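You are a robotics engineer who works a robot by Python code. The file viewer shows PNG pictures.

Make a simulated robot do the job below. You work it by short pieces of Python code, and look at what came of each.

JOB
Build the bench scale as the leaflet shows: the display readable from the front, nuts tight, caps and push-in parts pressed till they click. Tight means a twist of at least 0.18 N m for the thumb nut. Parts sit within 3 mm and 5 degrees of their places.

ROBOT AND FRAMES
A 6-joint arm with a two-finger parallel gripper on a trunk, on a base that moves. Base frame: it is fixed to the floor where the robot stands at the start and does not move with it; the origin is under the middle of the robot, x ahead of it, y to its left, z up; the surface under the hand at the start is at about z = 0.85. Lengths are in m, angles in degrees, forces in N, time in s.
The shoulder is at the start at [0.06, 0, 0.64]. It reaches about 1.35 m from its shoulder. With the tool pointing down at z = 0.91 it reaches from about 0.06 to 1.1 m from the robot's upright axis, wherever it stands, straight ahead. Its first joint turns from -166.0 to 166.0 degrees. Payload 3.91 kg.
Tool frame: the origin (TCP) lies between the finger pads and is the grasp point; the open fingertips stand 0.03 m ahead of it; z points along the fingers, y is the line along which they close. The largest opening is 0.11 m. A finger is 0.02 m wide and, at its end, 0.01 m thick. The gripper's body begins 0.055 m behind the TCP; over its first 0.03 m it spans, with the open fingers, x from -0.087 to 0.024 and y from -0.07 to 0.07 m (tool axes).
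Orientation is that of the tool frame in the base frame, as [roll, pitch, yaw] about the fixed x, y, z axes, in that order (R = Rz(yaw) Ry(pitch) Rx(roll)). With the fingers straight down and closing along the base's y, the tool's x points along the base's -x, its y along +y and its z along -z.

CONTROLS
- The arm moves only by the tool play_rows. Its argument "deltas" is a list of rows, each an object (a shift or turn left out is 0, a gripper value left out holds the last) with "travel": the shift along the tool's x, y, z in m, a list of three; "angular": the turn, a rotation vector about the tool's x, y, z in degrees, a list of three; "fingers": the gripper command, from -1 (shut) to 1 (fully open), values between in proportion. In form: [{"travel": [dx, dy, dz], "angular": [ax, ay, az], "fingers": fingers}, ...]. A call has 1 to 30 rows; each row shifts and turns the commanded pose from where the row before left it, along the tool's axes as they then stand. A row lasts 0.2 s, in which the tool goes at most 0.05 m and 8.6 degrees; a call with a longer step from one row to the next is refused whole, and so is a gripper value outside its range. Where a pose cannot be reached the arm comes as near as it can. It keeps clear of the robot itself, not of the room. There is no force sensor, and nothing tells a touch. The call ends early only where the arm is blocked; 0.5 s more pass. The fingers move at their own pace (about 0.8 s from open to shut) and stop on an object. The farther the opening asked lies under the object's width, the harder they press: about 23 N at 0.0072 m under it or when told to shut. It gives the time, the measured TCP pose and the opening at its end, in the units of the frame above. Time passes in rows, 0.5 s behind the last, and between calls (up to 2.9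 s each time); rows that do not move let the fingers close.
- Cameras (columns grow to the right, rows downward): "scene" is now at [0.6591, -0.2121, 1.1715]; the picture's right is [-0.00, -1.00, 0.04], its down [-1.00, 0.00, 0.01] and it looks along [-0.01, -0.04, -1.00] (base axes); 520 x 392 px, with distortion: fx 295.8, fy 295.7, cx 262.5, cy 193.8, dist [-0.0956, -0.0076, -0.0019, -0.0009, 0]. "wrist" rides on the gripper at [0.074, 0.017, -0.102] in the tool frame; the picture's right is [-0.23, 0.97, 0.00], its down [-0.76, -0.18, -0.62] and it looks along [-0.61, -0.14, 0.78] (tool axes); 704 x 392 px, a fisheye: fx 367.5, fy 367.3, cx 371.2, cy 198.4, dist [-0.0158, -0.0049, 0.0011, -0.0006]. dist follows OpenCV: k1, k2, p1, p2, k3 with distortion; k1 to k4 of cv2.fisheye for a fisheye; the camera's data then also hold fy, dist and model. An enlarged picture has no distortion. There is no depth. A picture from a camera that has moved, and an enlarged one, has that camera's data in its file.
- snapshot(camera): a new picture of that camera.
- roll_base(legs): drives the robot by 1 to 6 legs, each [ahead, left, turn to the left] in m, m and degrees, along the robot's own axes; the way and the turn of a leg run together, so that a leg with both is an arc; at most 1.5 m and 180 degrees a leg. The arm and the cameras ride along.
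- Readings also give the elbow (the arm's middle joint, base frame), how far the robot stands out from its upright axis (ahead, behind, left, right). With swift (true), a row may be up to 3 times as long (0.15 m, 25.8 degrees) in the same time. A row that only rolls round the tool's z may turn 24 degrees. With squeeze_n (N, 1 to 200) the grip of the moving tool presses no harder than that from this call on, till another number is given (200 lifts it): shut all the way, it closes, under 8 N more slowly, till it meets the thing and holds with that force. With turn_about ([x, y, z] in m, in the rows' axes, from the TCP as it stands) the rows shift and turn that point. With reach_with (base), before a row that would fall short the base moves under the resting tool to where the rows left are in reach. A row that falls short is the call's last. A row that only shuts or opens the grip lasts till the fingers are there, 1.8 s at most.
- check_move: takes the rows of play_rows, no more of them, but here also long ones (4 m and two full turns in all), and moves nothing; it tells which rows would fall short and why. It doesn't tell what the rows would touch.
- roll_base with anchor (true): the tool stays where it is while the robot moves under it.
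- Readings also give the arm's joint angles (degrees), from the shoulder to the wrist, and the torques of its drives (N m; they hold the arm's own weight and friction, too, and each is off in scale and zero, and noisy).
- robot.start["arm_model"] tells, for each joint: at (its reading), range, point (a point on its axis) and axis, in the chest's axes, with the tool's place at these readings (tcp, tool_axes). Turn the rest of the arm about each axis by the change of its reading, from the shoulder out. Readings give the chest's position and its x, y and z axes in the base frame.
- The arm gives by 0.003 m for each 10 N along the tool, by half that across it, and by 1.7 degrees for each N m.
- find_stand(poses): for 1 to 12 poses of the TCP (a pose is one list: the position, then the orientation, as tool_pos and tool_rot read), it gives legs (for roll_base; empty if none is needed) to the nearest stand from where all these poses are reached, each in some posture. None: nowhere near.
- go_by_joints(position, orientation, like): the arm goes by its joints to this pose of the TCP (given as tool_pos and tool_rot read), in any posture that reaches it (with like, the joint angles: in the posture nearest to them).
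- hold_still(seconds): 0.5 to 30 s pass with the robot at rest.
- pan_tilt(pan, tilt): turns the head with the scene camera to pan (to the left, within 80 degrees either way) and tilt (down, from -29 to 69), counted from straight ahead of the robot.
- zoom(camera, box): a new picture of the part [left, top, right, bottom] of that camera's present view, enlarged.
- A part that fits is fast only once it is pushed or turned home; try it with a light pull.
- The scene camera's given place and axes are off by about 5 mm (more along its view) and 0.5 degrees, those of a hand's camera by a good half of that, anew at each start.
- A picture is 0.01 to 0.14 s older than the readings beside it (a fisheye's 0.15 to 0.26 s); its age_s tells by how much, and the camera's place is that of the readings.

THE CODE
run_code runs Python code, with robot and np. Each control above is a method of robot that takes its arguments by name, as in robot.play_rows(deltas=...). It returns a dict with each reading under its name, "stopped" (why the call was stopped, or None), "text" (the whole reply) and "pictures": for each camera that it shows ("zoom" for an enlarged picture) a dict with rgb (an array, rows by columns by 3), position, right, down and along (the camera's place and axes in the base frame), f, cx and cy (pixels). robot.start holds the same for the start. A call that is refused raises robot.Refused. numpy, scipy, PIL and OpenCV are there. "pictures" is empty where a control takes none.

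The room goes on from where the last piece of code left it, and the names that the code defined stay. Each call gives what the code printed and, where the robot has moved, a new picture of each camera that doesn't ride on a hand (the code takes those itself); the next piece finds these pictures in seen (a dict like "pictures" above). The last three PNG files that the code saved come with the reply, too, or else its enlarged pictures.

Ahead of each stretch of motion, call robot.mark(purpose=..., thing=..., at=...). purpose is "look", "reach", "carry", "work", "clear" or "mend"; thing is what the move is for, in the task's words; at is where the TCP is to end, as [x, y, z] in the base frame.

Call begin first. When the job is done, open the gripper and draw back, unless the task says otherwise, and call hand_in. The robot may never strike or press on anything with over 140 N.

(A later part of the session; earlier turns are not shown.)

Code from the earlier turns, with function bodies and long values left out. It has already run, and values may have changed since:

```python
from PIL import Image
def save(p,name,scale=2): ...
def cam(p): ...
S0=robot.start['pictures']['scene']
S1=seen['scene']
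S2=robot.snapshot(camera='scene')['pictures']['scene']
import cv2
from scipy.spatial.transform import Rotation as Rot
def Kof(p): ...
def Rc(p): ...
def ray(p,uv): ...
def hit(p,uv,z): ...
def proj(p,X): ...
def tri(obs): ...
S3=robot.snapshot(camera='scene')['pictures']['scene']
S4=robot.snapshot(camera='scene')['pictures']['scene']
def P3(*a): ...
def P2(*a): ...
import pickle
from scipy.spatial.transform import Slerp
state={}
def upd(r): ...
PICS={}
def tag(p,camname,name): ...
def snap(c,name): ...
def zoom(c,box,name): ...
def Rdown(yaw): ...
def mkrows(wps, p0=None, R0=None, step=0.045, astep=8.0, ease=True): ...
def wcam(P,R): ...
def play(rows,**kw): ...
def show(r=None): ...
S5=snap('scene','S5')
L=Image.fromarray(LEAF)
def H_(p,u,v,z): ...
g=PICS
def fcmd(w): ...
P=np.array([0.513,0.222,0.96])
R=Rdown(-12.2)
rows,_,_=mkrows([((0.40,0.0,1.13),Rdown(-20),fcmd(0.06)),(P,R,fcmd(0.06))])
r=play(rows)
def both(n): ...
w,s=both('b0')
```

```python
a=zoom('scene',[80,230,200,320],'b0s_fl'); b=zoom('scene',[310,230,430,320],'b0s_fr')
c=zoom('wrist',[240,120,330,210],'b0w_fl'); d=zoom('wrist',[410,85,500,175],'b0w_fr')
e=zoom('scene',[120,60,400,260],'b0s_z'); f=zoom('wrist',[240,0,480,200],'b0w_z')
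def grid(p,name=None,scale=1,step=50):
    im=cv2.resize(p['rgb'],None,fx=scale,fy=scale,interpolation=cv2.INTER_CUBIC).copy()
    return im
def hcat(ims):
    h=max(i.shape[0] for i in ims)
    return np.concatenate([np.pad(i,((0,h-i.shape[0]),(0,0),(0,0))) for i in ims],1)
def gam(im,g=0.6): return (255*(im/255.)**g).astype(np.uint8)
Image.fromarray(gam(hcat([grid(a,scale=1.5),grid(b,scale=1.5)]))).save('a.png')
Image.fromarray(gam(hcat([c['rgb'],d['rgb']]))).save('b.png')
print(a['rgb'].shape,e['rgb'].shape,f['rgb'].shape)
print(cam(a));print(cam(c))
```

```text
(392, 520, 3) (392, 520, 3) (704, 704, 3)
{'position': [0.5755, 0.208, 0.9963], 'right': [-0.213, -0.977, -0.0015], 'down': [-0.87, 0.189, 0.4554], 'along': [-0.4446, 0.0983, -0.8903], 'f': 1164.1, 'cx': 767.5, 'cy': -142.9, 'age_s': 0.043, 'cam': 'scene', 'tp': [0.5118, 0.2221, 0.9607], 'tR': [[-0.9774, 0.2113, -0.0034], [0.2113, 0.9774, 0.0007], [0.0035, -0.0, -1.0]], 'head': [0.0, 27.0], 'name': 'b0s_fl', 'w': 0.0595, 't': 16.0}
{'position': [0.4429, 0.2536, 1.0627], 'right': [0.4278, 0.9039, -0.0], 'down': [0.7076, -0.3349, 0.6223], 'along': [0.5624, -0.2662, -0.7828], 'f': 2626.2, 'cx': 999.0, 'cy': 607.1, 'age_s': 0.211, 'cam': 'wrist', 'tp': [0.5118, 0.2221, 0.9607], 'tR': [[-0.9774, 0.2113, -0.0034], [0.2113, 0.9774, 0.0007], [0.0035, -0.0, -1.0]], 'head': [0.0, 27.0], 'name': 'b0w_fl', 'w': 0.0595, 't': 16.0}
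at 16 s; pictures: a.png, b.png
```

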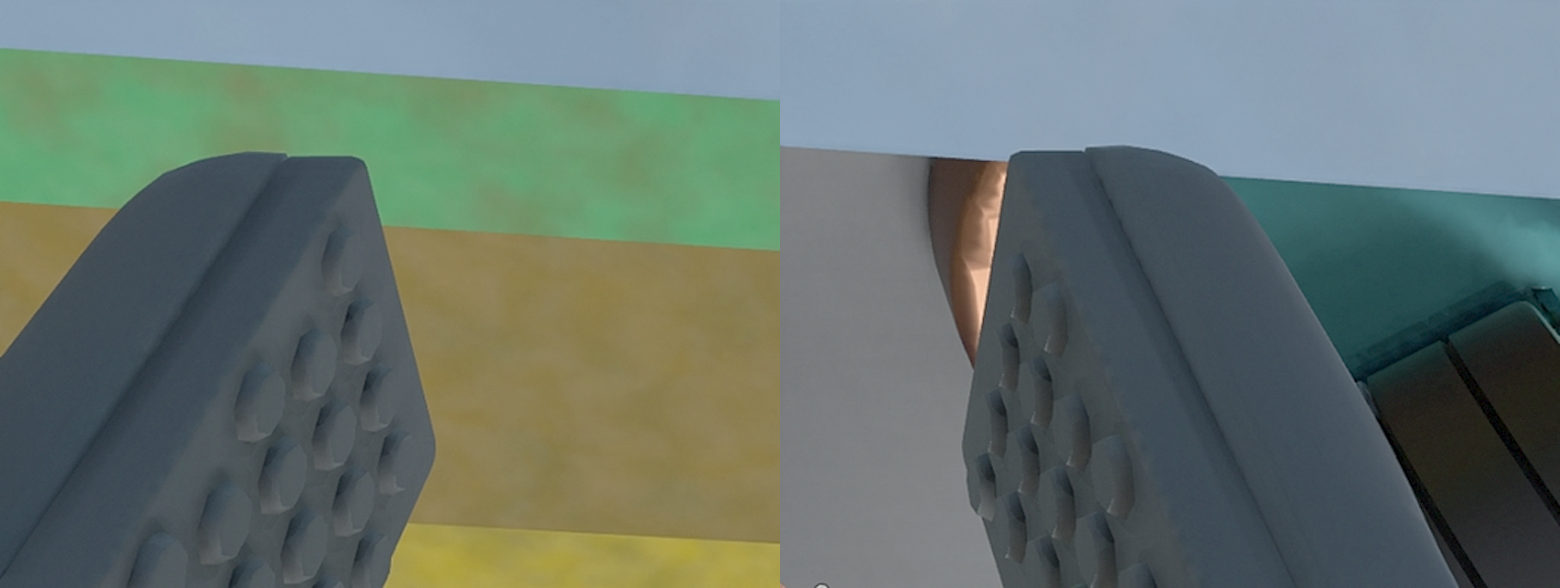

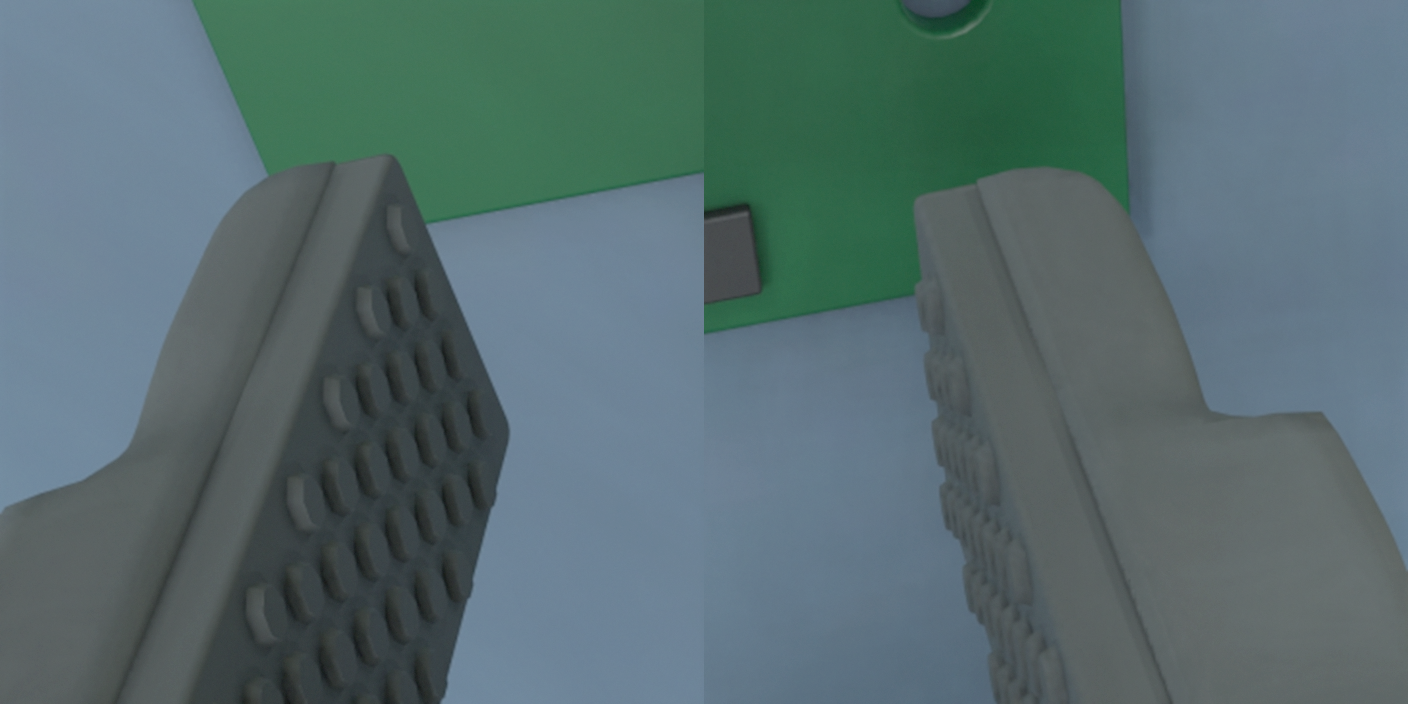

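```python
from scipy.optimize import least_squares
from scipy.spatial import ConvexHull
from scipy.ndimage import map_coordinates, gaussian_filter1d, gaussian_filter
# nominal mounts in the tool frame
ws=[p for p in PICS.values() if p['name'] in('W0','W1','b0w','w0a')]
ws=[p for p in ws if p['name']!='W0']
NOM={'wrist':(np.mean([p['tR'].T@(p['position']-p['tp']) for p in ws],0),Rot.from_matrix([p['tR'].T@Rc(p) for p in ws]).mean().as_matrix())}
p_=PICS['b0s']; NOM['scene']=(p_['tR'].T@(p_['position']-p_['tp']),p_['tR'].T@Rc(p_))
print(NOM)
CAL={'wrist':np.zeros(6),'scene':np.zeros(6)}
def calp(p,cal=None,dst=None):
    d=(cal or CAL)[p['cam']]
    if p['cam']=='wrist' or (p['head'] is not None and abs(p['head'][0])<.4 and abs(p['head'][1]-27)<.4):
        t,M=NOM[p['cam']]; tR=p['tR']; tp=p['tp']
        if dst is not None: tp=tp+dst[:3]; tR=Rot.from_rotvec(dst[3:]).as_matrix()@tR
        o=tp+tR@t; M=tR@M
    else: o=p['position'];M=Rc(p)
    q={k:p[k] for k in p}; q['position']=o+M@d[:3]; M=M@Rot.from_rotvec(d[3:]).as_matrix()
    q['right'],q['down'],q['along']=M.T
    return q
PICS['W0']['tp']=np.array([0.5505,-0.2075,1.1356]); PICS['W0']['tR']=Rc(PICS['W0'])@NOM['wrist'][1].T
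g=PICS
def Q(u,v,s): return (np.array([u,v])+.5)/s-.5
pts={
 'hR':[('b0w',Q(565,218,2)),('b0s',Q(715,325,2)),('S2',Q(697,873,3))],
 'hL':[('b0w',Q(880,157,2)),('b0s',Q(333,319,2)),('S2',Q(575,802,3))],
 'chipR':[('b0w',Q(616,151,2)),('b0s',Q(624,392,2))],
 'chipL':[('b0w',Q(817,227,2)),('b0s',Q(415,250,2))],
 'b1':[('b0w',Q(654,184,2)),('b0s',Q(590,393,2))],
 'b2':[('b0w',Q(762,162,2)),('b0s',Q(462,392,2))],
 'b3':[('b0w',Q(777,235,2)),('b0s',Q(459,303,2))],
 'b4':[('b0w',Q(674,255,2)),('b0s',Q(595,303,2))],
 'c1':[('b0w',Q(499,154,2)),('b0s',Q(750,414,2)),('S2',Q(710,926,3))],
 'c2':[('b0w',Q(917,67,2)),('b0s',Q(297,408,2)),('S2',Q(558,832,3))],
 'pinFR':[('w0b',Q(212,121,1)),('w0a',Q(405,621,1)),('w1_0',Q(253,723,1.5)),('S0',Q(694,460,3)),('S3',Q(638,1066,3))],
 'studR':[('w0b',Q(442,312,1)),('w1_0',Q(374,744,1.5))],
 'pinBR':[('w0b',Q(338,555,1)),('w1_0',Q(341,856,1.5)),('S0',Q(662,11,3)),('S3',Q(634,631,3))],
 'ring':[('w0a',Q(314,392,1)),('w1_0',Q(181,658,1.5)),('S0',Q(732,617,3))],
 'pinFL':[('w1_0',Q(565,529,1.5)),('S0',Q(251,494,3)),('S3',Q(178,1076,3)),('S2',Q(1105,509,3))],
 'pinBL':[('w1_0',Q(628,703,1.5)),('S0',Q(240,55,3)),('S3',Q(247,639,3)),('S2',Q(1064,93,3))],
 'red2':[('w1_0',Q(206,344,1.5)),('S0',Q(565,1051,3)),('S4',Q(520,466,3))],
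 'blk':[('w1_0',Q(107,231,1.5)),('S4',Q(592,654,3))],
 'd1':[('w1_0',Q(564,52,1.5)),('s4_0',Q(269,376,2))],
 'd2':[('w1_0',Q(552,105,1.5)),('s4_0',Q(277,293,2))],
 'd3':[('w1_0',Q(353,182,1.5)),('s4_0',Q(692,414,2)),('b0w',Q(97,405,2))],
 'd4':[('w1_0',Q(361,135,1.5)),('s4_0',Q(675,490,2)),('b0w',Q(83,375,2))],
 'plat1':[('w0_0',Q(533,351,1)),('s4_2',Q(711,543,2)),('S1',Q(655,625,3))],
 'cellAstud':[('w0_0',Q(636,355,1)),('s4_2',Q(498,444,2))],
}
fing=[('b0s_fl',Q(364,157,1.5),(-1,1)),('b0s_fl',Q(436,452,1.5),(1,1)),('b0s_fr',Q(231,153,1.5),(-1,-1)),('b0s_fr',Q(181,450,1.5),(1,-1)),
      ('b0w_fl',Q(394,153,1),(1,-1)),('b0w_fl',Q(511,430,1),(-1,-1)),('b0w_fr',Q(210,196,1),(1,1))]
names=list(pts)
X0=np.array([tri([(calp(g[n]),uv) for n,uv in pts[k]])[0] for k in names])
def sig(n): return (1.5 if 'dist' not in g[n] else (0.5 if n[0]=='b' else 0.8))*(2 if n.startswith('s4') else 1)
def res(x):
    cal={'wrist':x[:6],'scene':x[6:12]}; a,b=x[12:14]; X=x[14:].reshape(-1,3); out=[]
    cp={}
    for k,Xk in zip(names,X):
        for n,uv in pts[k]:
            if n not in cp: cp[n]=calp(g[n],cal)
            out.append((proj(cp[n],Xk)-uv)/sig(n))
    for n,uv,(sx,sy) in fing:
        p=g[n]; out.append((proj(calp(p,cal),p['tp']+p['tR']@[sx*a,sy*(p['w']/2+b),0.03])-uv)/2)
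    out+= [x[:3]/.003,x[3:6]/.005,x[6:9]/.006,x[9:12]/.009,[(a-.01)/.001,b/.001]]
    return np.concatenate(out)
x0=np.r_[np.zeros(12),.01,0,X0.ravel()]
s_=least_squares(res,x0,x_scale=1e-3,loss='soft_l1')
x=s_.x; print('wrist',x[:3]*1e3,np.degrees(x[3:6]));print('scene',x[6:9]*1e3,np.degrees(x[9:12]));print(x[12:14])
print(np.sqrt(np.diag(np.linalg.inv(s_.jac.T@s_.jac)))[:14]*1e3)
CAL={'wrist':x[:6].copy(),'scene':x[6:12].copy()}
PT={}
for k,Xk in zip(names,x[14:].reshape(-1,3)):
    PT[k]=Xk; print(k,Xk,[(n,(proj(calp(g[n]),Xk)-uv).round(1).tolist()) for n,uv in pts[k]])
print(s_.fun[-28:-14]*2)
```

```text
{'wrist': (array([ 0.0745,  0.0156, -0.1015]), array([[-0.2272, -0.7615, -0.607 ],
       [ 0.9739, -0.1773, -0.1421],
       [ 0.0006, -0.6234,  0.7819]])), 'scene': (array([-0.0651, -0.0003, -0.0358]), array([[ 0.0017,  0.8919,  0.4523],
       [-1.    ,  0.0009,  0.0021],
       [ 0.0015, -0.4523,  0.8919]]))}
wrist [4.5566 0.5337 1.7157] [-0.0879 -0.2464 -0.4619]
scene [5.8389 2.5458 1.1703] [0.1285 0.5717 0.2333]
[0.0097 0.0009]
[0.2683 0.3072 0.7761 2.1144 1.2744 0.9202 0.2409 0.2746 0.4898 2.0442 1.8029 1.2931 0.0889 0.1883]
hR [0.5067 0.1642 0.852 ] [('b0w', [0.9, -0.1]), ('b0s', [0.5, 0.2]), ('S2', [0.3, -0.7])]
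hL [0.5299 0.2615 0.8521] [('b0w', [1.7, 0.1]), ('b0s', [0.6, 0.2]), ('S2', [0.8, -0.8])]
chipR [0.4939 0.1908 0.8549] [('b0w', [0.7, -0.1]), ('b0s', [0.5, 0.1])]
chipL [0.543  0.2349 0.8543] [('b0w', [1.1, 0.0]), ('b0s', [0.5, 0.1])]
b1 [0.5038 0.2003 0.8702] [('b0w', [0.5, -0.1]), ('b0s', [0.4, 0.1])]
b2 [0.5108 0.2302 0.8703] [('b0w', [0.7, -0.0]), ('b0s', [0.5, 0.1])]
b3 [0.5328 0.225  0.871 ] [('b0w', [0.8, 0.0]), ('b0s', [0.4, 0.1])]
b4 [0.5262 0.1955 0.8708] [('b0w', [1.2, -0.1]), ('b0s', [0.5, 0.1])]
c1 [0.4775 0.1564 0.8521] [('b0w', [-0.1, 0.0]), ('b0s', [-0.1, -0.1]), ('S2', [-0.2, 0.8])]
c2 [0.507  0.2812 0.8519] [('b0w', [0.5, 0.0]), ('b0s', [0.5, 0.1]), ('S2', [-0.1, -0.2])]
pinFR [ 0.6927 -0.2021  0.8869] [('w0b', [-0.4, -0.8]), ('w0a', [-0.2, 0.4]), ('w1_0', [1.1, 0.0]), ('S0', [-0.3, -0.5]), ('S3', [0.0, 0.1])]
studR [ 0.7674 -0.1543  0.8787] [('w0b', [-0.2, 0.1]), ('w1_0', [0.2, -0.7])]
pinBR [ 0.8415 -0.1914  0.8866] [('w0b', [-0.4, -0.4]), ('w1_0', [1.2, 0.8]), ('S0', [-0.1, 0.2]), ('S3', [-0.0, -0.5])]
ring [ 0.6403 -0.2137  0.8618] [('w0a', [-0.0, 0.8]), ('w1_0', [-1.3, -2.2]), ('S0', [-0.3, 0.5])]
pinFL [ 0.6823 -0.0591  0.8867] [('w1_0', [0.1, -0.4]), ('S0', [-0.0, -0.1]), ('S3', [-0.2, 0.3]), ('S2', [0.3, -0.3])]
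pinBL [ 0.8316 -0.0481  0.8861] [('w1_0', [-0.2, -0.2]), ('S0', [-0.1, -0.3]), ('S3', [0.0, 0.3]), ('S2', [-0.0, -0.1])]
red2 [ 0.4837 -0.1524  0.861 ] [('w1_0', [-0.2, 0.1]), ('S0', [0.0, 0.1]), ('S4', [-0.2, -0.1])]
blk [ 0.403  -0.1707  0.8676] [('w1_0', [-0.3, 0.2]), ('S4', [-0.3, 0.1])]
d1 [ 0.4678 -0.0246  0.8715] [('w1_0', [-0.4, 0.0]), ('s4_0', [-1.2, 0.3])]
d2 [ 0.4835 -0.031   0.8724] [('w1_0', [-0.9, 0.0]), ('s4_0', [-2.9, 0.6])]
d3 [ 0.4567 -0.093   0.8712] [('w1_0', [-0.2, 0.6]), ('s4_0', [-1.4, 0.3]), ('b0w', [-0.0, -0.1])]
d4 [ 0.4411 -0.0863  0.8701] [('w1_0', [-0.5, -0.9]), ('s4_0', [-0.4, -0.7]), ('b0w', [-0.0, 0.1])]
plat1 [ 0.5098 -0.5106  0.8885] [('w0_0', [-0.9, 0.5]), ('s4_2', [-1.1, -2.2]), ('S1', [-0.5, 0.2])]
cellAstud [ 0.5246 -0.4731  0.8744] [('w0_0', [-0.6, 0.5]), ('s4_2', [-2.3, -0.4])]
[-3.8237  0.2743 -1.0402  0.6726 -3.4528 -1.7206 -2.3397 -0.6872 -1.5291 -0.5144 -2.3204 -0.4712 -3.812   1.1525]
at 16 s; pictures: none, as the robot has not moved
```

```python
def iswork(p): return p['cam']=='wrist' or (p['head'] is not None and abs(p['head'][0])<.4 and abs(p['head'][1]-27)<.4)
def calp(p,cal=None,dst=None):
    cal=cal or CAL
    if iswork(p):
        d=cal[p['cam']]; t,M=NOM[p['cam']]; tR=p['tR']; tp=p['tp']
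        if dst is not None: tp=tp+dst[:3]; tR=Rot.from_rotvec(dst[3:]).as_matrix()@tR
        o=tp+tR@t; M=tR@M
    else: d=cal.get('head',cal['scene']); o=p['position'];M=Rc(p)
    q=dict(p); q['position']=o+M@d[:3]; M=M@Rot.from_rotvec(d[3:]).as_matrix()
    q['right'],q['down'],q['along']=M.T
    return q
for n in ['W0','w0a','W1','w1_0','b0w','b0w_z']:
    p=g[n]; print(n,p['tR'].T@(p['position']-p['tp']),np.degrees(Rot.from_matrix(NOM['wrist'][1].T@p['tR'].T@Rc(p)).as_rotvec()))
def res(x):
    cal={'wrist':x[:6],'scene':x[6:12],'head':x[14:20]}; a,b=x[12:14]; X=x[20:].reshape(-1,3); out=[]
    cp={}
    for k,Xk in zip(names,X):
        for n,uv in pts[k]:
            if n not in cp: cp[n]=calp(g[n],cal)
            out.append((proj(cp[n],Xk)-uv)/sig(n))
    for n,uv,(sx,sy) in fing:
        p=g[n]; out.append((proj(calp(p,cal),p['tp']+p['tR']@[sx*a,sy*(p['w']/2+b),0.03])-uv)/2)
    out+= [x[:3]/.003,x[3:6]/.005,x[6:9]/.006,x[9:12]/.009,[(a-.01)/.001,b/.001],x[14:17]/.006,x[17:20]/.009]
    return np.concatenate(out)
x0=np.r_[np.zeros(12),.01,0,np.zeros(6),X0.ravel()]
s_=least_squares(res,x0,x_scale=1e-3,loss='soft_l1')
x=s_.x; print('wrist',x[:3]*1e3,np.degrees(x[3:6]));print('scene',x[6:9]*1e3,np.degrees(x[9:12]));print('head',x[14:17]*1e3,np.degrees(x[17:20]));print(x[12:14])
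print(np.sqrt(np.diag(np.linalg.inv(s_.jac.T@s_.jac)))[:14]*1e3)
CAL={'wrist':x[:6].copy(),'scene':x[6:12].copy(),'head':x[14:20].copy()}
PT={}
for k,Xk in zip(names,x[20:].reshape(-1,3)):
    PT[k]=Xk; print(k,Xk,[(n,(proj(calp(g[n]),Xk)-uv).round(1).tolist()) for n,uv in pts[k]])
print(s_.fun[-34:-20]*2)
```

```text
W0 [ 0.074   0.0155 -0.1019] [-0.  0. -0.]
w0a [ 0.0742  0.0156 -0.1018] [-0.0264 -0.031   0.0027]
W1 [ 0.0749  0.015  -0.101 ] [ 0.1336 -0.0314 -0.049 ]
w1_0 [ 0.0749  0.015  -0.101 ] [ 0.1336 -0.0314 -0.049 ]
b0w [ 0.0744  0.0162 -0.1017] [-0.1072  0.0624  0.0463]
b0w_z [ 0.0744  0.0162 -0.1017] [-0.1072  0.0624  0.0463]
wrist [4.1113 0.3614 1.9841] [-0.134  -0.1203 -0.4779]
scene [4.5969 1.4551 1.6477] [-0.6105  1.1859  0.0906]
head [5.8701 1.3639 0.8255] [0.0016 0.4251 0.1426]
[0.0097 0.0009]
[0.2452 0.321  0.9202 2.1754 1.4949 0.9573 0.4911 0.7653 0.5801 7.8759 4.2256 2.8693 0.1029 0.2014]
hR [0.5064 0.1644 0.8532] [('b0w', [0.3, -0.1]), ('b0s', [0.2, 0.1]), ('S2', [0.3, -0.5])]
hL [0.5291 0.2608 0.8535] [('b0w', [0.6, 0.1]), ('b0s', [0.3, 0.2]), ('S2', [1.2, -0.4])]
chipR [0.4936 0.1909 0.8562] [('b0w', [0.1, -0.0]), ('b0s', [0.1, 0.0])]
chipL [0.5422 0.2346 0.8557] [('b0w', [0.4, 0.0]), ('b0s', [0.3, 0.0])]
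b1 [0.5035 0.2003 0.8711] [('b0w', [0.1, -0.0]), ('b0s', [0.1, 0.0])]
b2 [0.5104 0.2301 0.8712] [('b0w', [0.2, -0.0]), ('b0s', [0.2, 0.0])]
b3 [0.5323 0.2249 0.8719] [('b0w', [0.4, -0.0]), ('b0s', [0.3, 0.0])]
b4 [0.5258 0.1956 0.8716] [('b0w', [1.0, -0.1]), ('b0s', [0.5, 0.1])]
c1 [0.4774 0.1566 0.8535] [('b0w', [-0.9, 0.2]), ('b0s', [-0.8, -0.2]), ('S2', [-0.3, 0.9])]
c2 [0.5064 0.2804 0.8533] [('b0w', [-0.4, -0.0]), ('b0s', [-0.4, -0.0]), ('S2', [0.2, 0.1])]
pinFR [ 0.6928 -0.2017  0.8873] [('w0b', [-0.1, -0.7]), ('w0a', [0.1, 0.6]), ('w1_0', [0.3, -0.0]), ('S0', [-0.0, -0.1]), ('S3', [0.1, 0.0])]
studR [ 0.7655 -0.154   0.8815] [('w0b', [-0.1, 0.1]), ('w1_0', [0.2, -0.5])]
pinBR [ 0.8414 -0.1907  0.8873] [('w0b', [0.1, -0.2]), ('w1_0', [0.5, 0.6]), ('S0', [0.1, 0.4]), ('S3', [0.1, -0.4])]
ring [ 0.6406 -0.2132  0.8621] [('w0a', [0.3, 0.9]), ('w1_0', [-1.9, -2.2]), ('S0', [0.0, 0.7])]
pinFL [ 0.6825 -0.0584  0.8876] [('w1_0', [0.0, -0.0]), ('S0', [0.0, -0.0]), ('S3', [-0.1, -0.2]), ('S2', [0.2, 0.2])]
pinBL [ 0.8316 -0.0474  0.8871] [('w1_0', [-0.5, 0.0]), ('S0', [-0.3, -0.3]), ('S3', [0.1, 0.0]), ('S2', [0.0, 0.3])]
red2 [ 0.4841 -0.1518  0.8614] [('w1_0', [0.1, -0.0]), ('S0', [0.0, -0.1]), ('S4', [0.1, 0.1])]
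blk [ 0.4035 -0.1702  0.8677] [('w1_0', [0.0, -0.0]), ('S4', [0.0, -0.0])]
d1 [ 0.4682 -0.0238  0.8716] [('w1_0', [0.0, -0.0]), ('s4_0', [0.1, -0.0])]
d2 [ 0.4839 -0.0303  0.8724] [('w1_0', [-0.6, 0.0]), ('s4_0', [-1.7, 0.4])]
d3 [ 0.4573 -0.0923  0.8711] [('w1_0', [0.2, 0.6]), ('s4_0', [-0.5, -0.5]), ('b0w', [-0.1, -0.1])]
d4 [ 0.4417 -0.0856  0.87  ] [('w1_0', [-0.1, -0.9]), ('s4_0', [0.5, -1.7]), ('b0w', [-0.1, 0.1])]
plat1 [ 0.5104 -0.5092  0.8889] [('w0_0', [-0.4, 0.1]), ('s4_2', [0.2, -1.4]), ('S1', [-0.4, 0.2])]
cellAstud [ 0.5252 -0.4722  0.8743] [('w0_0', [-0.2, 0.2]), ('s4_2', [-0.8, -0.2])]
[-2.5669  0.9811 -0.0286  0.7021  0.2892 -0.8978 -1.5812 -1.9575 -0.0716 -1.4334 -0.7862  0.0296 -1.2272  1.0092]
at 16 s; pictures: none, as the robot has not moved
```

```python
for a,b in [('w0a','S4'),('w0a','s4_0'),('W1','S5'),('b0w','b0s'),('b0w_z','b0s_z')]:
    A,B=g[a],g[b]; print(a,b,Rc(A).T@(B['position']-A['position']),np.degrees(Rot.from_matrix(Rc(A).T@Rc(B)).as_rotvec()))
am=robot.start['arm_model']
def fk(q,chest_p,chest_R):
    T=np.eye(4)
    for qi,q0,pt,ax in zip(q,am['at'],am['point'],am['axis']):
        ax=np.array(ax)
        if np.linalg.norm(ax)<.5: continue
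        Rj=Rot.from_rotvec(ax/np.linalg.norm(ax)*np.radians(qi-q0)).as_matrix(); Tj=np.eye(4);Tj[:3,:3]=Rj;Tj[:3,3]=pt-Rj@pt; T=T@Tj
    return chest_p+chest_R@(T[:3,:3]@am['tcp']+T[:3,3]), chest_R@T[:3,:3]@np.array(am['tool_axes']).T
print(r['text'])
print(fk(r['joint angles'],np.array(r['chest position']),np.array(r['chest axes']).T))
r2=robot.snapshot(camera='wrist'); print(r2.keys(), r2['text'])
print(r['tool_pos'],r['tool_rot'],r['joint angles'])
```

```text
w0a S4 [0.0068 0.0657 0.136 ] [ -5.7371 -92.8538 138.1213]
w0a s4_0 [0.0068 0.0657 0.136 ] [ -5.7371 -92.8538 138.1213]
W1 S5 [0.0074 0.0665 0.1351] [ -5.7168 -92.8359 138.1506]
b0w b0s [0.0155 0.0678 0.1387] [  2.0179 -90.4576 140.4184]
b0w_z b0s_z [0.0155 0.0678 0.1387] [  2.0179 -90.4576 140.4184]
time: 16.0
tool_pos: [0.5118, 0.2221, 0.9607]
tool_rot: [-180.0, -0.2, 167.8]
grip_width: 0.0595
joint angles: [-26.2, -8.7, 0.0, 110.3, 0.1, 78.3, 38.4]
joint torques: [0.9, -14.29, 0.01, -20.68, -0.11, -0.18, -0.08]
elbow: [0.0187, -0.0199, 1.2314]
joints allow a turn about the tool's z of: [130.0, -210.0]
robot x, y, heading: [-0.0023, 0.0012, -0.1]
stands out: [0.628, 0.305, 0.305, 0.305]
chest position: [0.0617, 0.0008, 0.6392]
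chest axes: [[1.0, 0.0, -0.0022], [0.0, 1.0, -0.0006], [0.0022, 0.0006, 1.0]]
head pan, tilt: [0.0, 27.0]
(array([0.5101, 0.2234, 0.963 ]), array([[-0.9773,  0.2117,  0.001 ],
       [ 0.2117,  0.9773,  0.0011],
       [-0.0008,  0.0013, -1.    ]]))
dict_keys(['stopped', 'text', 'taken', 'pictures']) taken
[0.5118, 0.2221, 0.9607] [-180.0, -0.2, 167.8] [-26.2, -8.7, 0.0, 110.3, 0.1, 78.3, 38.4]
at 16 s; pictures: none, as the robot has not moved
```

```python
ref=cv2.cvtColor(g['b0w']['rgb'],cv2.COLOR_RGB2GRAY).astype(np.float32)[20:130,240:470]
print(g['b0w']['age_s'],g['b0w']['position'])
def shift(a,b):
    w=np.eye(2,3,dtype=np.float32); cv2.findTransformECC(a,b,w,cv2.MOTION_TRANSLATION,(3,100,1e-6)); return w[:,2]
for i in range(5):
    p=robot.snapshot(camera='wrist')['pictures']['wrist']
    print(p['age_s'],p['position'],shift(ref,cv2.cvtColor(p['rgb'],cv2.COLOR_RGB2GRAY).astype(np.float32)[20:130,240:470]))
ref=cv2.cvtColor(g['b0s']['rgb'],cv2.COLOR_RGB2GRAY).astype(np.float32)[90:220,120:410]
for i in range(3):
    p=robot.snapshot(camera='scene')['pictures']['scene']
    print(p['age_s'],p['position'],shift(ref,cv2.cvtColor(p['rgb'],cv2.COLOR_RGB2GRAY).astype(np.float32)[90:220,120:410]))
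save(g['b0s_z'],'a.png',2); save(g['b0w_z'],'b.png',1.5)
```

```text
0.211 [0.4429 0.2536 1.0627]
0.211 [0.4429 0.2536 1.0627] [-0.0072  0.0022]
0.211 [0.4429 0.2536 1.0627] [-0.0038 -0.0018]
0.211 [0.4429 0.2536 1.0627] [-0.0056  0.0022]
0.211 [0.4429 0.2536 1.0627] [-0.0132  0.0025]
0.211 [0.4429 0.2536 1.0627] [-0.0146 -0.0015]
0.043 [0.5755 0.208  0.9963] [-0.003   0.0002]
0.043 [0.5755 0.208  0.9963] [-0.0021 -0.0027]
0.043 [0.5755 0.208  0.9963] [-0.0028 -0.0002]
at 16 s; pictures: a.png, b.png
```

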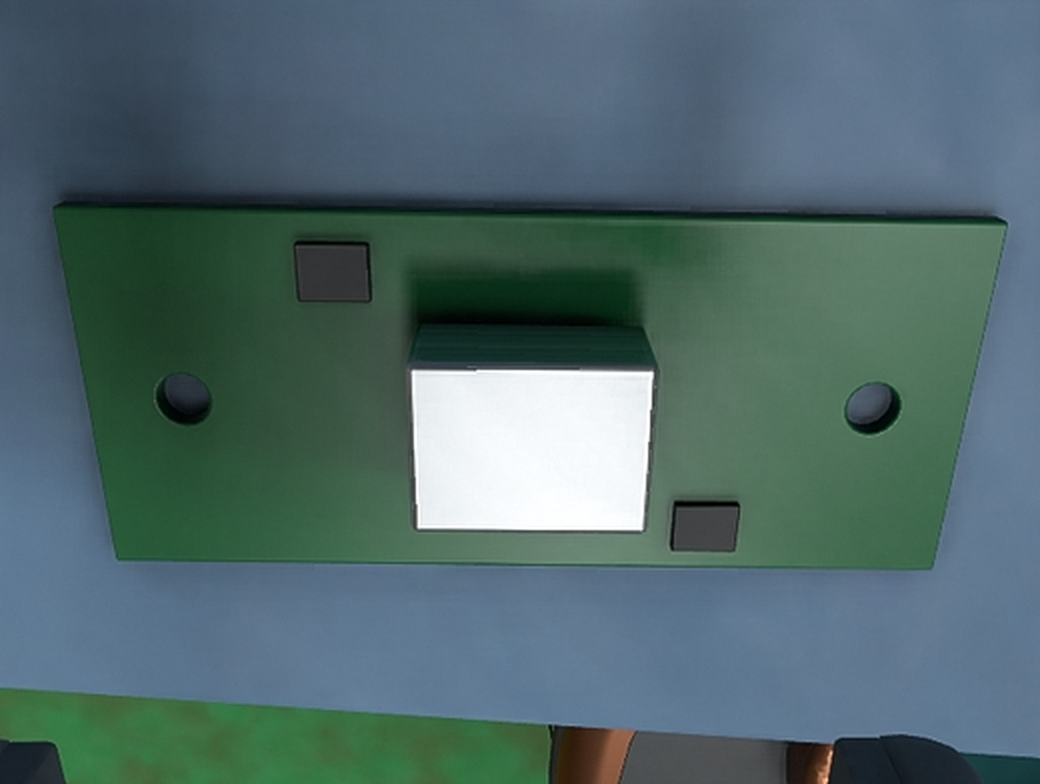

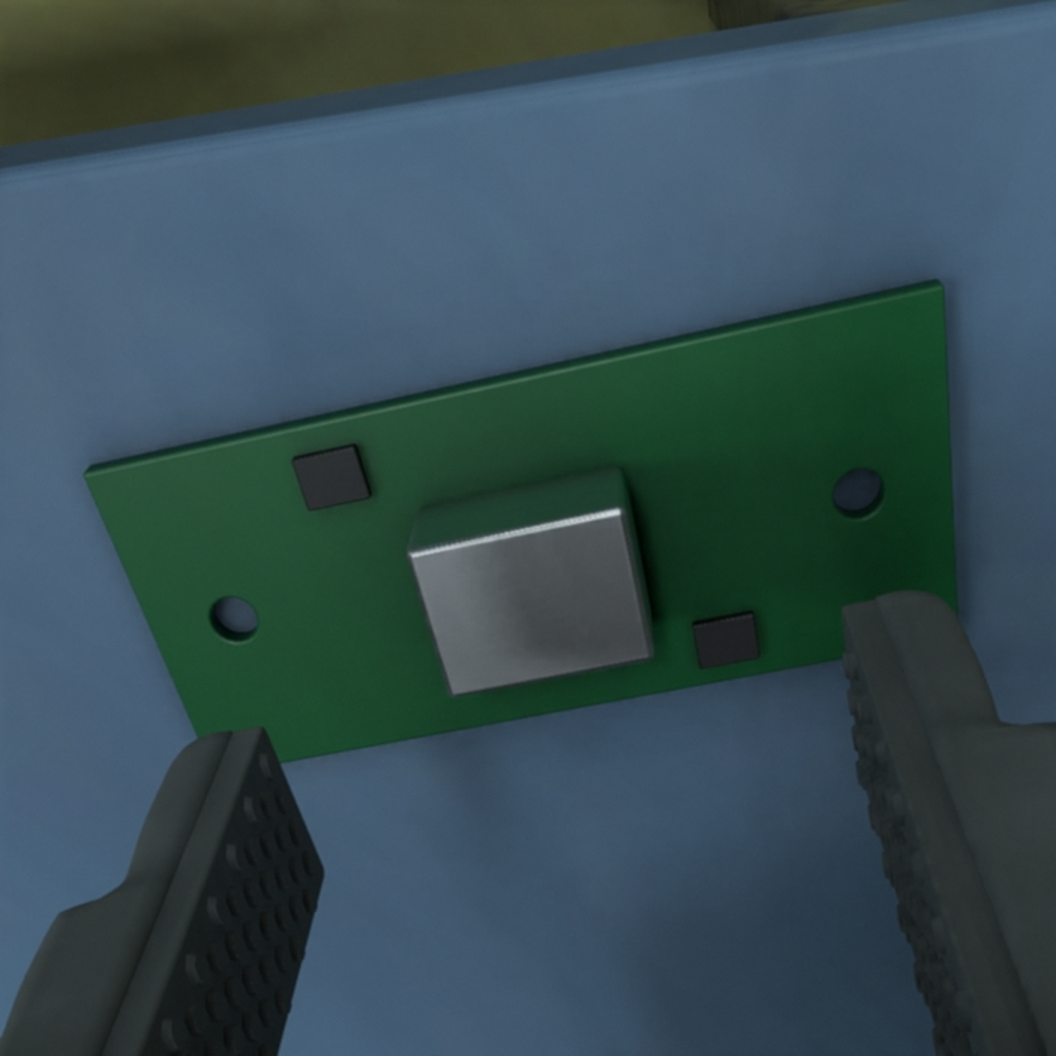

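```python
src='''
def Tf(x,y,z,yaw=0,rx=0,ry=0):
    T=np.eye(4); T[:3,:3]=Rot.from_euler('xyz',[rx,ry,yaw],degrees=True).as_matrix(); T[:3,3]=x,y,z; return T
def ap(T,V): return np.asarray(V)@T[:3,:3].T+T[:3,3]
BE=[(0,1),(2,3),(4,5),(6,7),(0,2),(1,3),(4,6),(5,7),(0,4),(1,5),(2,6),(3,7)]
def box(T,x0,x1,y0,y1,z0,z1,mode='all',occ=True,w=1):
    V=ap(T,[[x,y,z] for x in(x0,x1) for y in(y0,y1) for z in(z0,z1)])
    E={'all':BE,'hull':'hull','top':[(1,3),(5,7),(1,5),(3,7)],'none':[]}[mode]
    return dict(V=V,E=E,occ=occ,w=w)
AN=np.linspace(0,2*np.pi,60,endpoint=False)
def ring(x,y,z,r,an=AN): return np.c_[x+r*np.cos(an),y+r*np.sin(an),np.full(len(an),z)]
def circ(T,x,y,z,r,w=1): return dict(V=ap(T,ring(x,y,z,r)),E=[(i,(i+1)%60) for i in range(60)],occ=False,w=w)
def rev(T,x,y,prof,mode='hull',occ=True,w=1,an=AN): return dict(V=ap(T,np.vstack([ring(x,y,z,r,an) for r,z in prof])),E='hull' if mode=='hull' else [],occ=occ,w=w)
def rect(T,x0,x1,y0,y1,z,w=1): return dict(V=ap(T,[[x0,y0,z],[x1,y0,z],[x1,y1,z],[x0,y1,z]]),E=[(0,1),(1,2),(2,3),(3,0)],occ=False,w=w)
def Ttool(p):
    T=np.eye(4);T[:3,:3]=p['tR'];T[:3,3]=p['tp'];return T
def hand_occ(p):
    T=Ttool(p);h=p['w']/2;o=[box(T,-.03,.027,-.08,.08,-.12,-.05,'none')]
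    for s in(1,-1):
        o+=[box(T,-.0112,.0112,s*(h-.0002),s*(h+.013),-.06,.0312,'none'),box(T,-.0125,.0125,s*(h+.004),s*(h+.025),-.06,.006,'none')]
    return o
def hidden(o,P,occs,eps=.00015):
    hid=np.zeros(len(P),bool);D=P-o
    for eq in occs:
        num=-(eq[:,:3]@o+eq[:,3]+eps);den=D@eq[:,:3].T
        with np.errstate(divide='ignore',invalid='ignore'): t=num/den
        t0=np.where(den<0,t,-np.inf).max(1);t1=np.where(den>0,t,np.inf).min(1)
        hid|=(np.maximum(t0,0)<np.minimum(t1,1))
    return hid
def PJ(c,X): return proj(c,X).reshape(-1,2)
def samples(prims,c,extra=(),sp=5):
    occs=[np.unique(ConvexHull(q['V']).equations.round(7),axis=0) for q in list(prims)+list(extra)+hand_occ(c) if q['occ']]
    I=[];J=[];Tt=[];Wt=[];off=0
    for q in prims:
        V=q['V'];E=q['E']
        if ((V-c['position'])@c['along']).min()>.01 and len(E):
            U=PJ(c,V)
            if isinstance(E,str): h=ConvexHull(U).vertices;E=list(zip(h,np.roll(h,-1)))
            for i,j in E:
                L=np.linalg.norm(U[i]-U[j])
                if L<.3: continue
                n=int(np.clip(L/sp,1,60));ts=(np.arange(n)+.5)/n
                if L>40: ts=ts[(ts*L>4)&((1-ts)*L>4)]
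                for t in ts: I.append(i+off);J.append(j+off);Tt.append(t);Wt.append(q['w']*np.sqrt(min(1,L/sp)))
        off+=len(V)
    if not I: return None
    V=np.vstack([q['V'] for q in prims]);I,J,Tt,Wt=map(np.array,(I,J,Tt,Wt))
    P=V[I]+(V[J]-V[I])*Tt[:,None];U=PJ(c,P);d=PJ(c,P+(V[J]-V[I])*1e-3)-U;d/=np.linalg.norm(d,axis=1,keepdims=True)
    h,w=c['rgb'].shape[:2]
    ok=(U[:,0]>6)&(U[:,0]<w-7)&(U[:,1]>6)&(U[:,1]<h-7)&~hidden(c['position'],P,occs)
    if not ok.any(): return None
    return dict(I=I[ok],J=J[ok],t=Tt[ok],w=Wt[ok],U=U[ok],d=d[ok],n=np.c_[-d[ok,1],d[ok,0]],mpp=((P[ok]-c['position'])@c['along'])/c['f'])
FL={}
def fimg(p):
    if FL.get(p['name'],(None,))[0] is not p['rgb']:
        if len(FL)>60: FL.clear()
        FL[p['name']]=(p['rgb'],[gaussian_filter(np.sqrt(p['rgb'][...,k].astype(np.float32)+4)*16,.8) for k in range(3)])
    return FL[p['name']][1]
def search(p,s,rm,thr=1.5):
    rr=np.clip(rm/np.median(s['mpp']),2.5,45);o=np.arange(-rr-1,rr+1.01,.5);ch=fimg(p);G=0
    for im in ch:
        pr=0
        for tt in(-2,-1,0,1,2):
            X=s['U'][:,None]+s['n'][:,None]*o[None,:,None]+s['d'][:,None]*tt
            pr=pr+map_coordinates(im,[X[...,1],X[...,0]],order=1,mode='nearest')/5
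        G=G+np.gradient(pr,.5,axis=1)**2
    G=gaussian_filter1d(np.sqrt(G/3),1,axis=1)
    pk=(G[:,1:-1]>=G[:,:-2])&(G[:,1:-1]>G[:,2:]);sc=np.where(pk,np.sqrt(G[:,1:-1])*np.exp(-.5*(o[1:-1]/(rr*.9))**2),0)
    k=sc.argmax(1)+1;a=np.arange(len(k));g0,g1,g2=G[a,k-1],G[a,k],G[a,k+1]
    off=o[k]+.5*np.clip(.5*(g0-g2)/np.minimum(g0-2*g1+g2,-1e-9),-1,1)
    ok=(sc.max(1)>0)&(g1>thr)
    s['Q']=s['U']+s['n']*off[:,None];s['wq']=s['w']*ok*np.clip(g1/5,.3,1);s['off']=off
    return s
def camfor(p,P):
    cal=CAL
    if 'cw0' in P: cal=dict(CAL,wrist=np.array([P['cw%d'%i] for i in range(6)]),scene=np.array([P['cs%d'%i] for i in range(6)]))
    k='st%s_'%p['t'];dst=np.array([P[k+str(i)] for i in range(6)]) if k+'0' in P else None
    c=calp(p,cal,dst)
    if dst is not None: c['tp']=p['tp']+dst[:3];c['tR']=Rot.from_rotvec(dst[3:]).as_matrix()@p['tR']
    return c
def fit(jobs,P,free,radii=(.003,.0015,.0007,.0005),quiet=False,more=None,sp=5):
    # jobs: (picture, model(P,cam)->prims[, occluders(P,cam)]); free: name -> prior sigma
    P=dict(P);P0=dict(P);ks=list(free);sg=np.array([free[k] for k in ks],float);x0=np.array([P0.get('_'+k,P0[k]) for k in ks],float)
    for rm in radii:
        S=[]
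        for jb in jobs:
            c=camfor(jb[0],P);s=samples(jb[1](P,c),c,jb[2](P,c) if len(jb)>2 else(),sp)
            S.append(None if s is None else search(jb[0],s,rm))
        def rs(u,parts=False):
            Q_=dict(P);Q_.update(zip(ks,x0+u*sg));out=[]
            for jb,s in zip(jobs,S):
                if s is None: out.append(np.zeros(0));continue
                c=camfor(jb[0],Q_);V=np.vstack([q['V'] for q in jb[1](Q_,c)])
                e=((PJ(c,V[s['I']]+(V[s['J']]-V[s['I']])*s['t'][:,None])-s['Q'])*s['n']).sum(1)*s['mpp']
                out.append(e)
            if parts: return out
            return np.concatenate(out),(np.zeros(0) if more is None else more(Q_))
        wq=np.concatenate([s['wq'] for s in S if s is not None]);u=(np.array([P[k] for k in ks])-x0)/sg;sc=max(rm/4,.00012)
        for it in range(4):
            e,m=rs(u)
            if it in(0,2):
                Js=[rs(u+1e-4*np.eye(len(u))[i]) for i in range(len(u))]
                Jm=np.array([(a-e)/1e-4 for a,_ in Js]).T;J2=np.array([(b-m)/1e-4 for _,b in Js]).T.reshape(len(m),len(u))
            w=wq**2/(1+(e/sc)**2)/.0005**2
            A=(Jm*w[:,None]).T@Jm+np.eye(len(u))+J2.T@J2
            u=u-np.linalg.solve(A,Jm.T@(w*e)+u+J2.T@m)
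        P.update(zip(ks,x0+u*sg))
    sd=np.sqrt(np.diag(np.linalg.inv(A)))*sg;P['_sd']=dict(zip(ks,sd))
    if not quiet:
        print(' '.join('%s=%.4f(%.4f)'%(k,P[k],d) for k,d in zip(ks,sd) if not k.startswith('st')))
        print('  '.join('%s n=%d med=%.2fmm'%(jb[0]['name'],len(e),1e3*np.median(np.abs(e))) for jb,e in zip(jobs,rs(u,True)) if len(e)))
    return P
def over(jobs,P,name='a.png',H=700,gm=.75,crop=True):
    ims={};bb={}
    for jb in jobs:
        p=jb[0];c=camfor(p,P);s=samples(jb[1](P,c),c,jb[2](P,c) if len(jb)>2 else(),5)
        ims.setdefault(p['name'],(p,[]))
        if s is not None: ims[p['name']][1].append(s['U'])
    out=[]
    for n,(p,Us) in ims.items():
        im=p['rgb'];o=np.zeros(2)
        if Us and crop:
            U=np.vstack(Us);a=np.maximum(U.min(0)-50,0).astype(int);b=(U.max(0)+50).astype(int);im=im[a[1]:b[1],a[0]:b[0]];o=a
        k=min(H/im.shape[0],1600/len(ims)/im.shape[1]);im=gam(cv2.resize(im,None,fx=k,fy=k,interpolation=cv2.INTER_CUBIC),gm).copy()
        for U in Us:
            for u in (U-o+.5)*k-.5: cv2.circle(im,(int(u[0]*16),int(u[1]*16)),14,(255,0,255),-1,cv2.LINE_AA,4)
        out.append(im)
    Image.fromarray(hcat(out)).save(name)
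def zat(camname,Xs,name,margin=.006):
    t=dict(PICS['b0s' if camname=='scene' else 'b0w']);t['tp']=state['p'];t['tR']=state['R'];c=calp(t)
    Xs=np.array(Xs,float).reshape(-1,3);U=PJ(c,Xs);m=margin*c['f']/np.linalg.norm(Xs.mean(0)-c['position'])
    h,w=t['rgb'].shape[:2];a=U.min(0)-m;b=U.max(0)+m;ce=(a+b)/2;hs=np.maximum((b-a)/2,45 if camname=='wrist' else 33)
    a=np.clip(ce-hs,0,[w-20,h-20]);b=np.clip(ce+hs,20,[w,h])
    return zoom(camname,[a[0],a[1],b[0],b[1]],name)
def z2(Xs,name,margin=.006): return zat('scene',Xs,name+'s',margin),zat('wrist',Xs,name+'w',margin)
'''
open('lib.py','w').write(src); exec(src)
def board_prims(T,P):
    L,W,th=P['bL']/2,P['bW']/2,P['bth']
    o=[box(T,-W,W,-L,L,-th,0,'hull'),box(T,-P['kW']/2,P['kW']/2,-P['kL']/2,P['kL']/2,0,P['kH'],'hull',w=.5)]
    for s in(1,-1):
        o+=[circ(T,0,s*P['bh'],0,P['br'],2), box(T,s*P['chx']-.004,s*P['chx']+.004,s*P['chy']-P['chl'],s*P['chy']+P['chl'],0,P['chh'],'hull')]
    return o
def m_board(P,c): return board_prims(Tf(P['x'],P['y'],P['z'],P['yaw'],P['rx'],P['ry']),P)
PB=dict(x=.5178,y=.2126,z=.8533,yaw=-13.2,rx=0,ry=0,bL=.128,bW=.054,bth=.003,kW=.024,kL=.032,kH=.018,bh=.0497,br=.0038,chx=.0187,chy=.027,chl=.0048,chh=.002)
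jobs=[(g['b0s_z'],m_board),(g['b0w_z'],m_board)]
fr=dict(x=.003,y=.003,z=.003,yaw=2,bL=.003,bW=.003,bth=.001,kW=.002,kL=.002,kH=.002,bh=.001,br=.0005,chx=.001,chy=.001,chl=.001,chh=.001)
import time; t0=time.time()
PB=fit(jobs,PB,fr,radii=(.002,.001,.0007,.0005)); print(time.time()-t0)
over(jobs,PB)
```

```text
x=0.5179(0.0000) y=0.2126(0.0000) z=0.8549(0.0001) yaw=-13.1057(0.0455) bL=0.1265(0.0001) bW=0.0533(0.0002) bth=0.0030(0.0005) kW=0.0233(0.0004) kL=0.0305(0.0004) kH=0.0172(0.0006) bh=0.0495(0.0001) br=0.0038(0.0000) chx=0.0187(0.0001) chy=0.0267(0.0001) chl=0.0049(0.0001) chh=0.0020(0.0003)
b0s_z n=430 med=0.13mm  b0w_z n=445 med=0.06mm
0.6843912601470947
at 16 s; pictures: a.png
```

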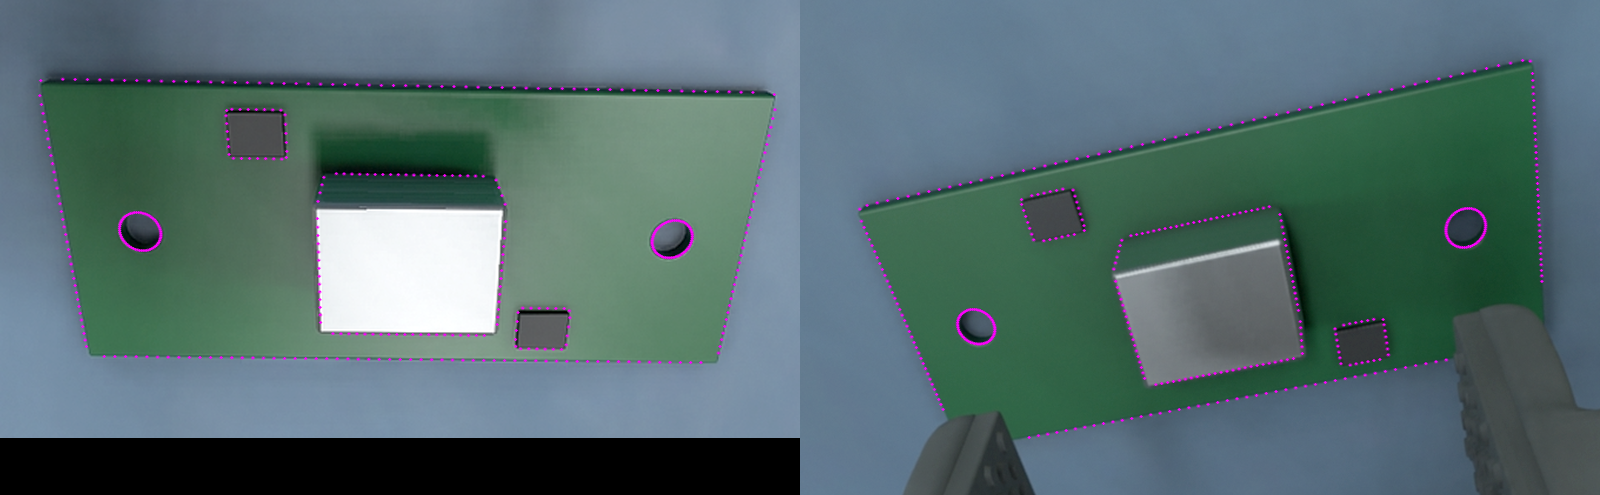

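```python
src2='''
def path(wps,p0=None,R0=None,settle=1,acc=.022,vmax=.048,amax=8.2):
    """wps: dicts p,R,f (finger width in m or -1 shut),v (m per row into it),r (corner radius). Rounded, eased rows."""
    p0=state['p'].copy() if p0 is None else np.array(p0,float);R0=state['R'].copy() if R0 is None else R0
    Ps=[p0];Rs=[R0]
    for w in wps: Ps.append(np.array(w.get('p',Ps[-1]),float));Rs.append(w.get('R',Rs[-1]))
    n=len(wps);L=[max(np.linalg.norm(Ps[i+1]-Ps[i]),1e-6) for i in range(n)]
    sl=Slerp(np.arange(n+1),Rot.from_matrix(Rs))
    s=np.linspace(0,n,n*200+1);PP=np.array([np.interp(s,np.arange(n+1),np.array(Ps)[:,k]) for k in range(3)]).T
    for i in range(1,n):
        r=wps[i-1].get('r',.02)
        if r<=0: continue
        a=min(r/L[i-1],.5);b=min(r/L[i],.5);m=(s>=i-a)&(s<=i+b);t=np.where(s[m]<i,.5*(s[m]-i+a)/a,.5+.5*(s[m]-i)/b)[:,None]
        A=Ps[i]+(Ps[i-1]-Ps[i])*a;B=Ps[i]+(Ps[i+1]-Ps[i])*b;PP[m]=(1-t)**2*A+2*t*(1-t)*Ps[i]+t**2*B
    RR=sl(s);seg=np.minimum(s[:-1].astype(int),n-1)
    ds=np.linalg.norm(np.diff(PP,axis=0),axis=1);da=np.degrees((RR[:-1].inv()*RR[1:]).magnitude())
    de=np.maximum(np.maximum(ds,da*vmax/amax),1e-9)
    v=np.minimum(vmax,np.array([wps[i].get('v',vmax) for i in seg])*de/np.maximum(ds,1e-12))
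    v[0]=min(v[0],acc*.6);v[-1]=min(v[-1],acc*.3)
    for i in range(1,len(v)): v[i]=min(v[i],np.sqrt(v[i-1]**2+2*acc*de[i]))
    for i in range(len(v)-2,-1,-1): v[i]=min(v[i],np.sqrt(v[i+1]**2+2*acc*de[i]))
    T=np.r_[0,np.cumsum(de/v)];N=max(1,int(np.ceil(T[-1])));si=np.interp(np.linspace(0,T[-1],N+1),T,s)
    Pq=np.array([np.interp(si,s,PP[:,k]) for k in range(3)]).T;Rq=sl(np.clip(si,0,n)).as_matrix();rows=[]
    for k in range(N):
        row={'travel':(Rq[k].T@(Pq[k+1]-Pq[k])).tolist(),'angular':Rot.from_matrix(Rq[k].T@Rq[k+1]).as_rotvec(degrees=True).tolist()}
        w=wps[min(int(si[k]+1e-9),n-1)]
        if w.get('f') is not None: row['fingers']=-1. if w['f']<0 else fcmd(w['f'])
        rows.append(row)
    rows+=[{'travel':[0,0,0]} for _ in range(settle)]
    return rows,Ps[-1],Rs[-1]
LOG=[]
def run(rows,**kw):
    r=None
    while rows:
        k=len(rows) if len(rows)<=30 else (30 if len(rows)>60 else (len(rows)+1)//2)
        r=play(rows[:k],**kw);rows=rows[k:]
        if r.get('stopped'): print(r['text']);raise RuntimeError('stopped')
    return r
def go(wps,pre=(),post=(),check=False,p0=None,R0=None,settle=1,**kw):
    rows,P,R=path(wps,p0,R0,settle=settle);rows=list(pre)+rows+list(post)
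    if check:
        t=robot.check_move(deltas=rows[:30])['text'];print(len(rows),t)
        if 'every row' not in t: raise RuntimeError('reach')
    r=run(rows,**kw);state['cp']=P;state['cR']=R
    print('t %.1f rows %d p'%(state['t'],len(rows)),state['p'],'err mm',((state['p']-P)*1e3).round(1),'deg',Rot.from_matrix(state['R']@R.T).as_rotvec(degrees=True).round(2),'w',state['w'],'q',state['q'],'tq',state['tq'])
    ex=[l for l in r['text'].split('\\n') if l.split(':')[0] not in KNOWN]
    if ex: print(ex)
    return r
KNOWN=['time','tool_pos','tool_rot','grip_width','joint angles','joint torques','elbow','robot x, y, heading','stands out','chest position','chest axes','head pan, tilt',"joints allow a turn about the tool's z of"]
def yawof(R): return (np.degrees(np.arctan2(-R[0,1],R[1,1])))
def grip(wd,**kw):
    r=play([{'fingers':-1. if wd<0 else fcmd(wd)}],**kw);print('t %.1f grip'%state['t'],state['w'],state['p'],state['tq']);return r
'''
open('lib2.py','w').write(src2); exec(src2)
G=np.array([.5179,.2126,.889]);R=Rdown(-13.1)
robot.mark(purpose='reach',thing='circuit board',at=G.tolist())
go([dict(p=G+[0,0,.03],R=R,f=.05),dict(p=G,v=.018)])
Tb=Tf(PB['x'],PB['y'],PB['z'],PB['yaw'])
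w,s=both('b1')
s1,w1=z2(ap(Tb,[[.027,.064,0],[-.027,-.064,0],[.027,-.064,0],[-.027,.064,0]]),'b1z')
jobs=[(s1,m_board),(w1,m_board)]
PB1=fit(jobs,PB,dict(x=.003,y=.003,z=.003,yaw=2))
over(jobs,PB1)
```

```text
t 17.4 rows 5 p [0.5184 0.2124 0.8893] err mm [ 0.5 -0.2  0.3] deg [-0.07 -0.29  0.  ] w 0.0496 q [-25.0, -7.4, 0.0, 116.7, -0.2, 70.3, 38.2] tq [0.74, -15.36, -0.38, -20.25, -0.17, -0.21, -0.08]
x=0.5183(0.0001) y=0.2136(0.0001) z=0.8531(0.0001) yaw=-13.2181(0.0691)
b1zs n=306 med=0.30mm  b1zw n=373 med=0.19mm
at 17 s; pictures: scene, a.png
```

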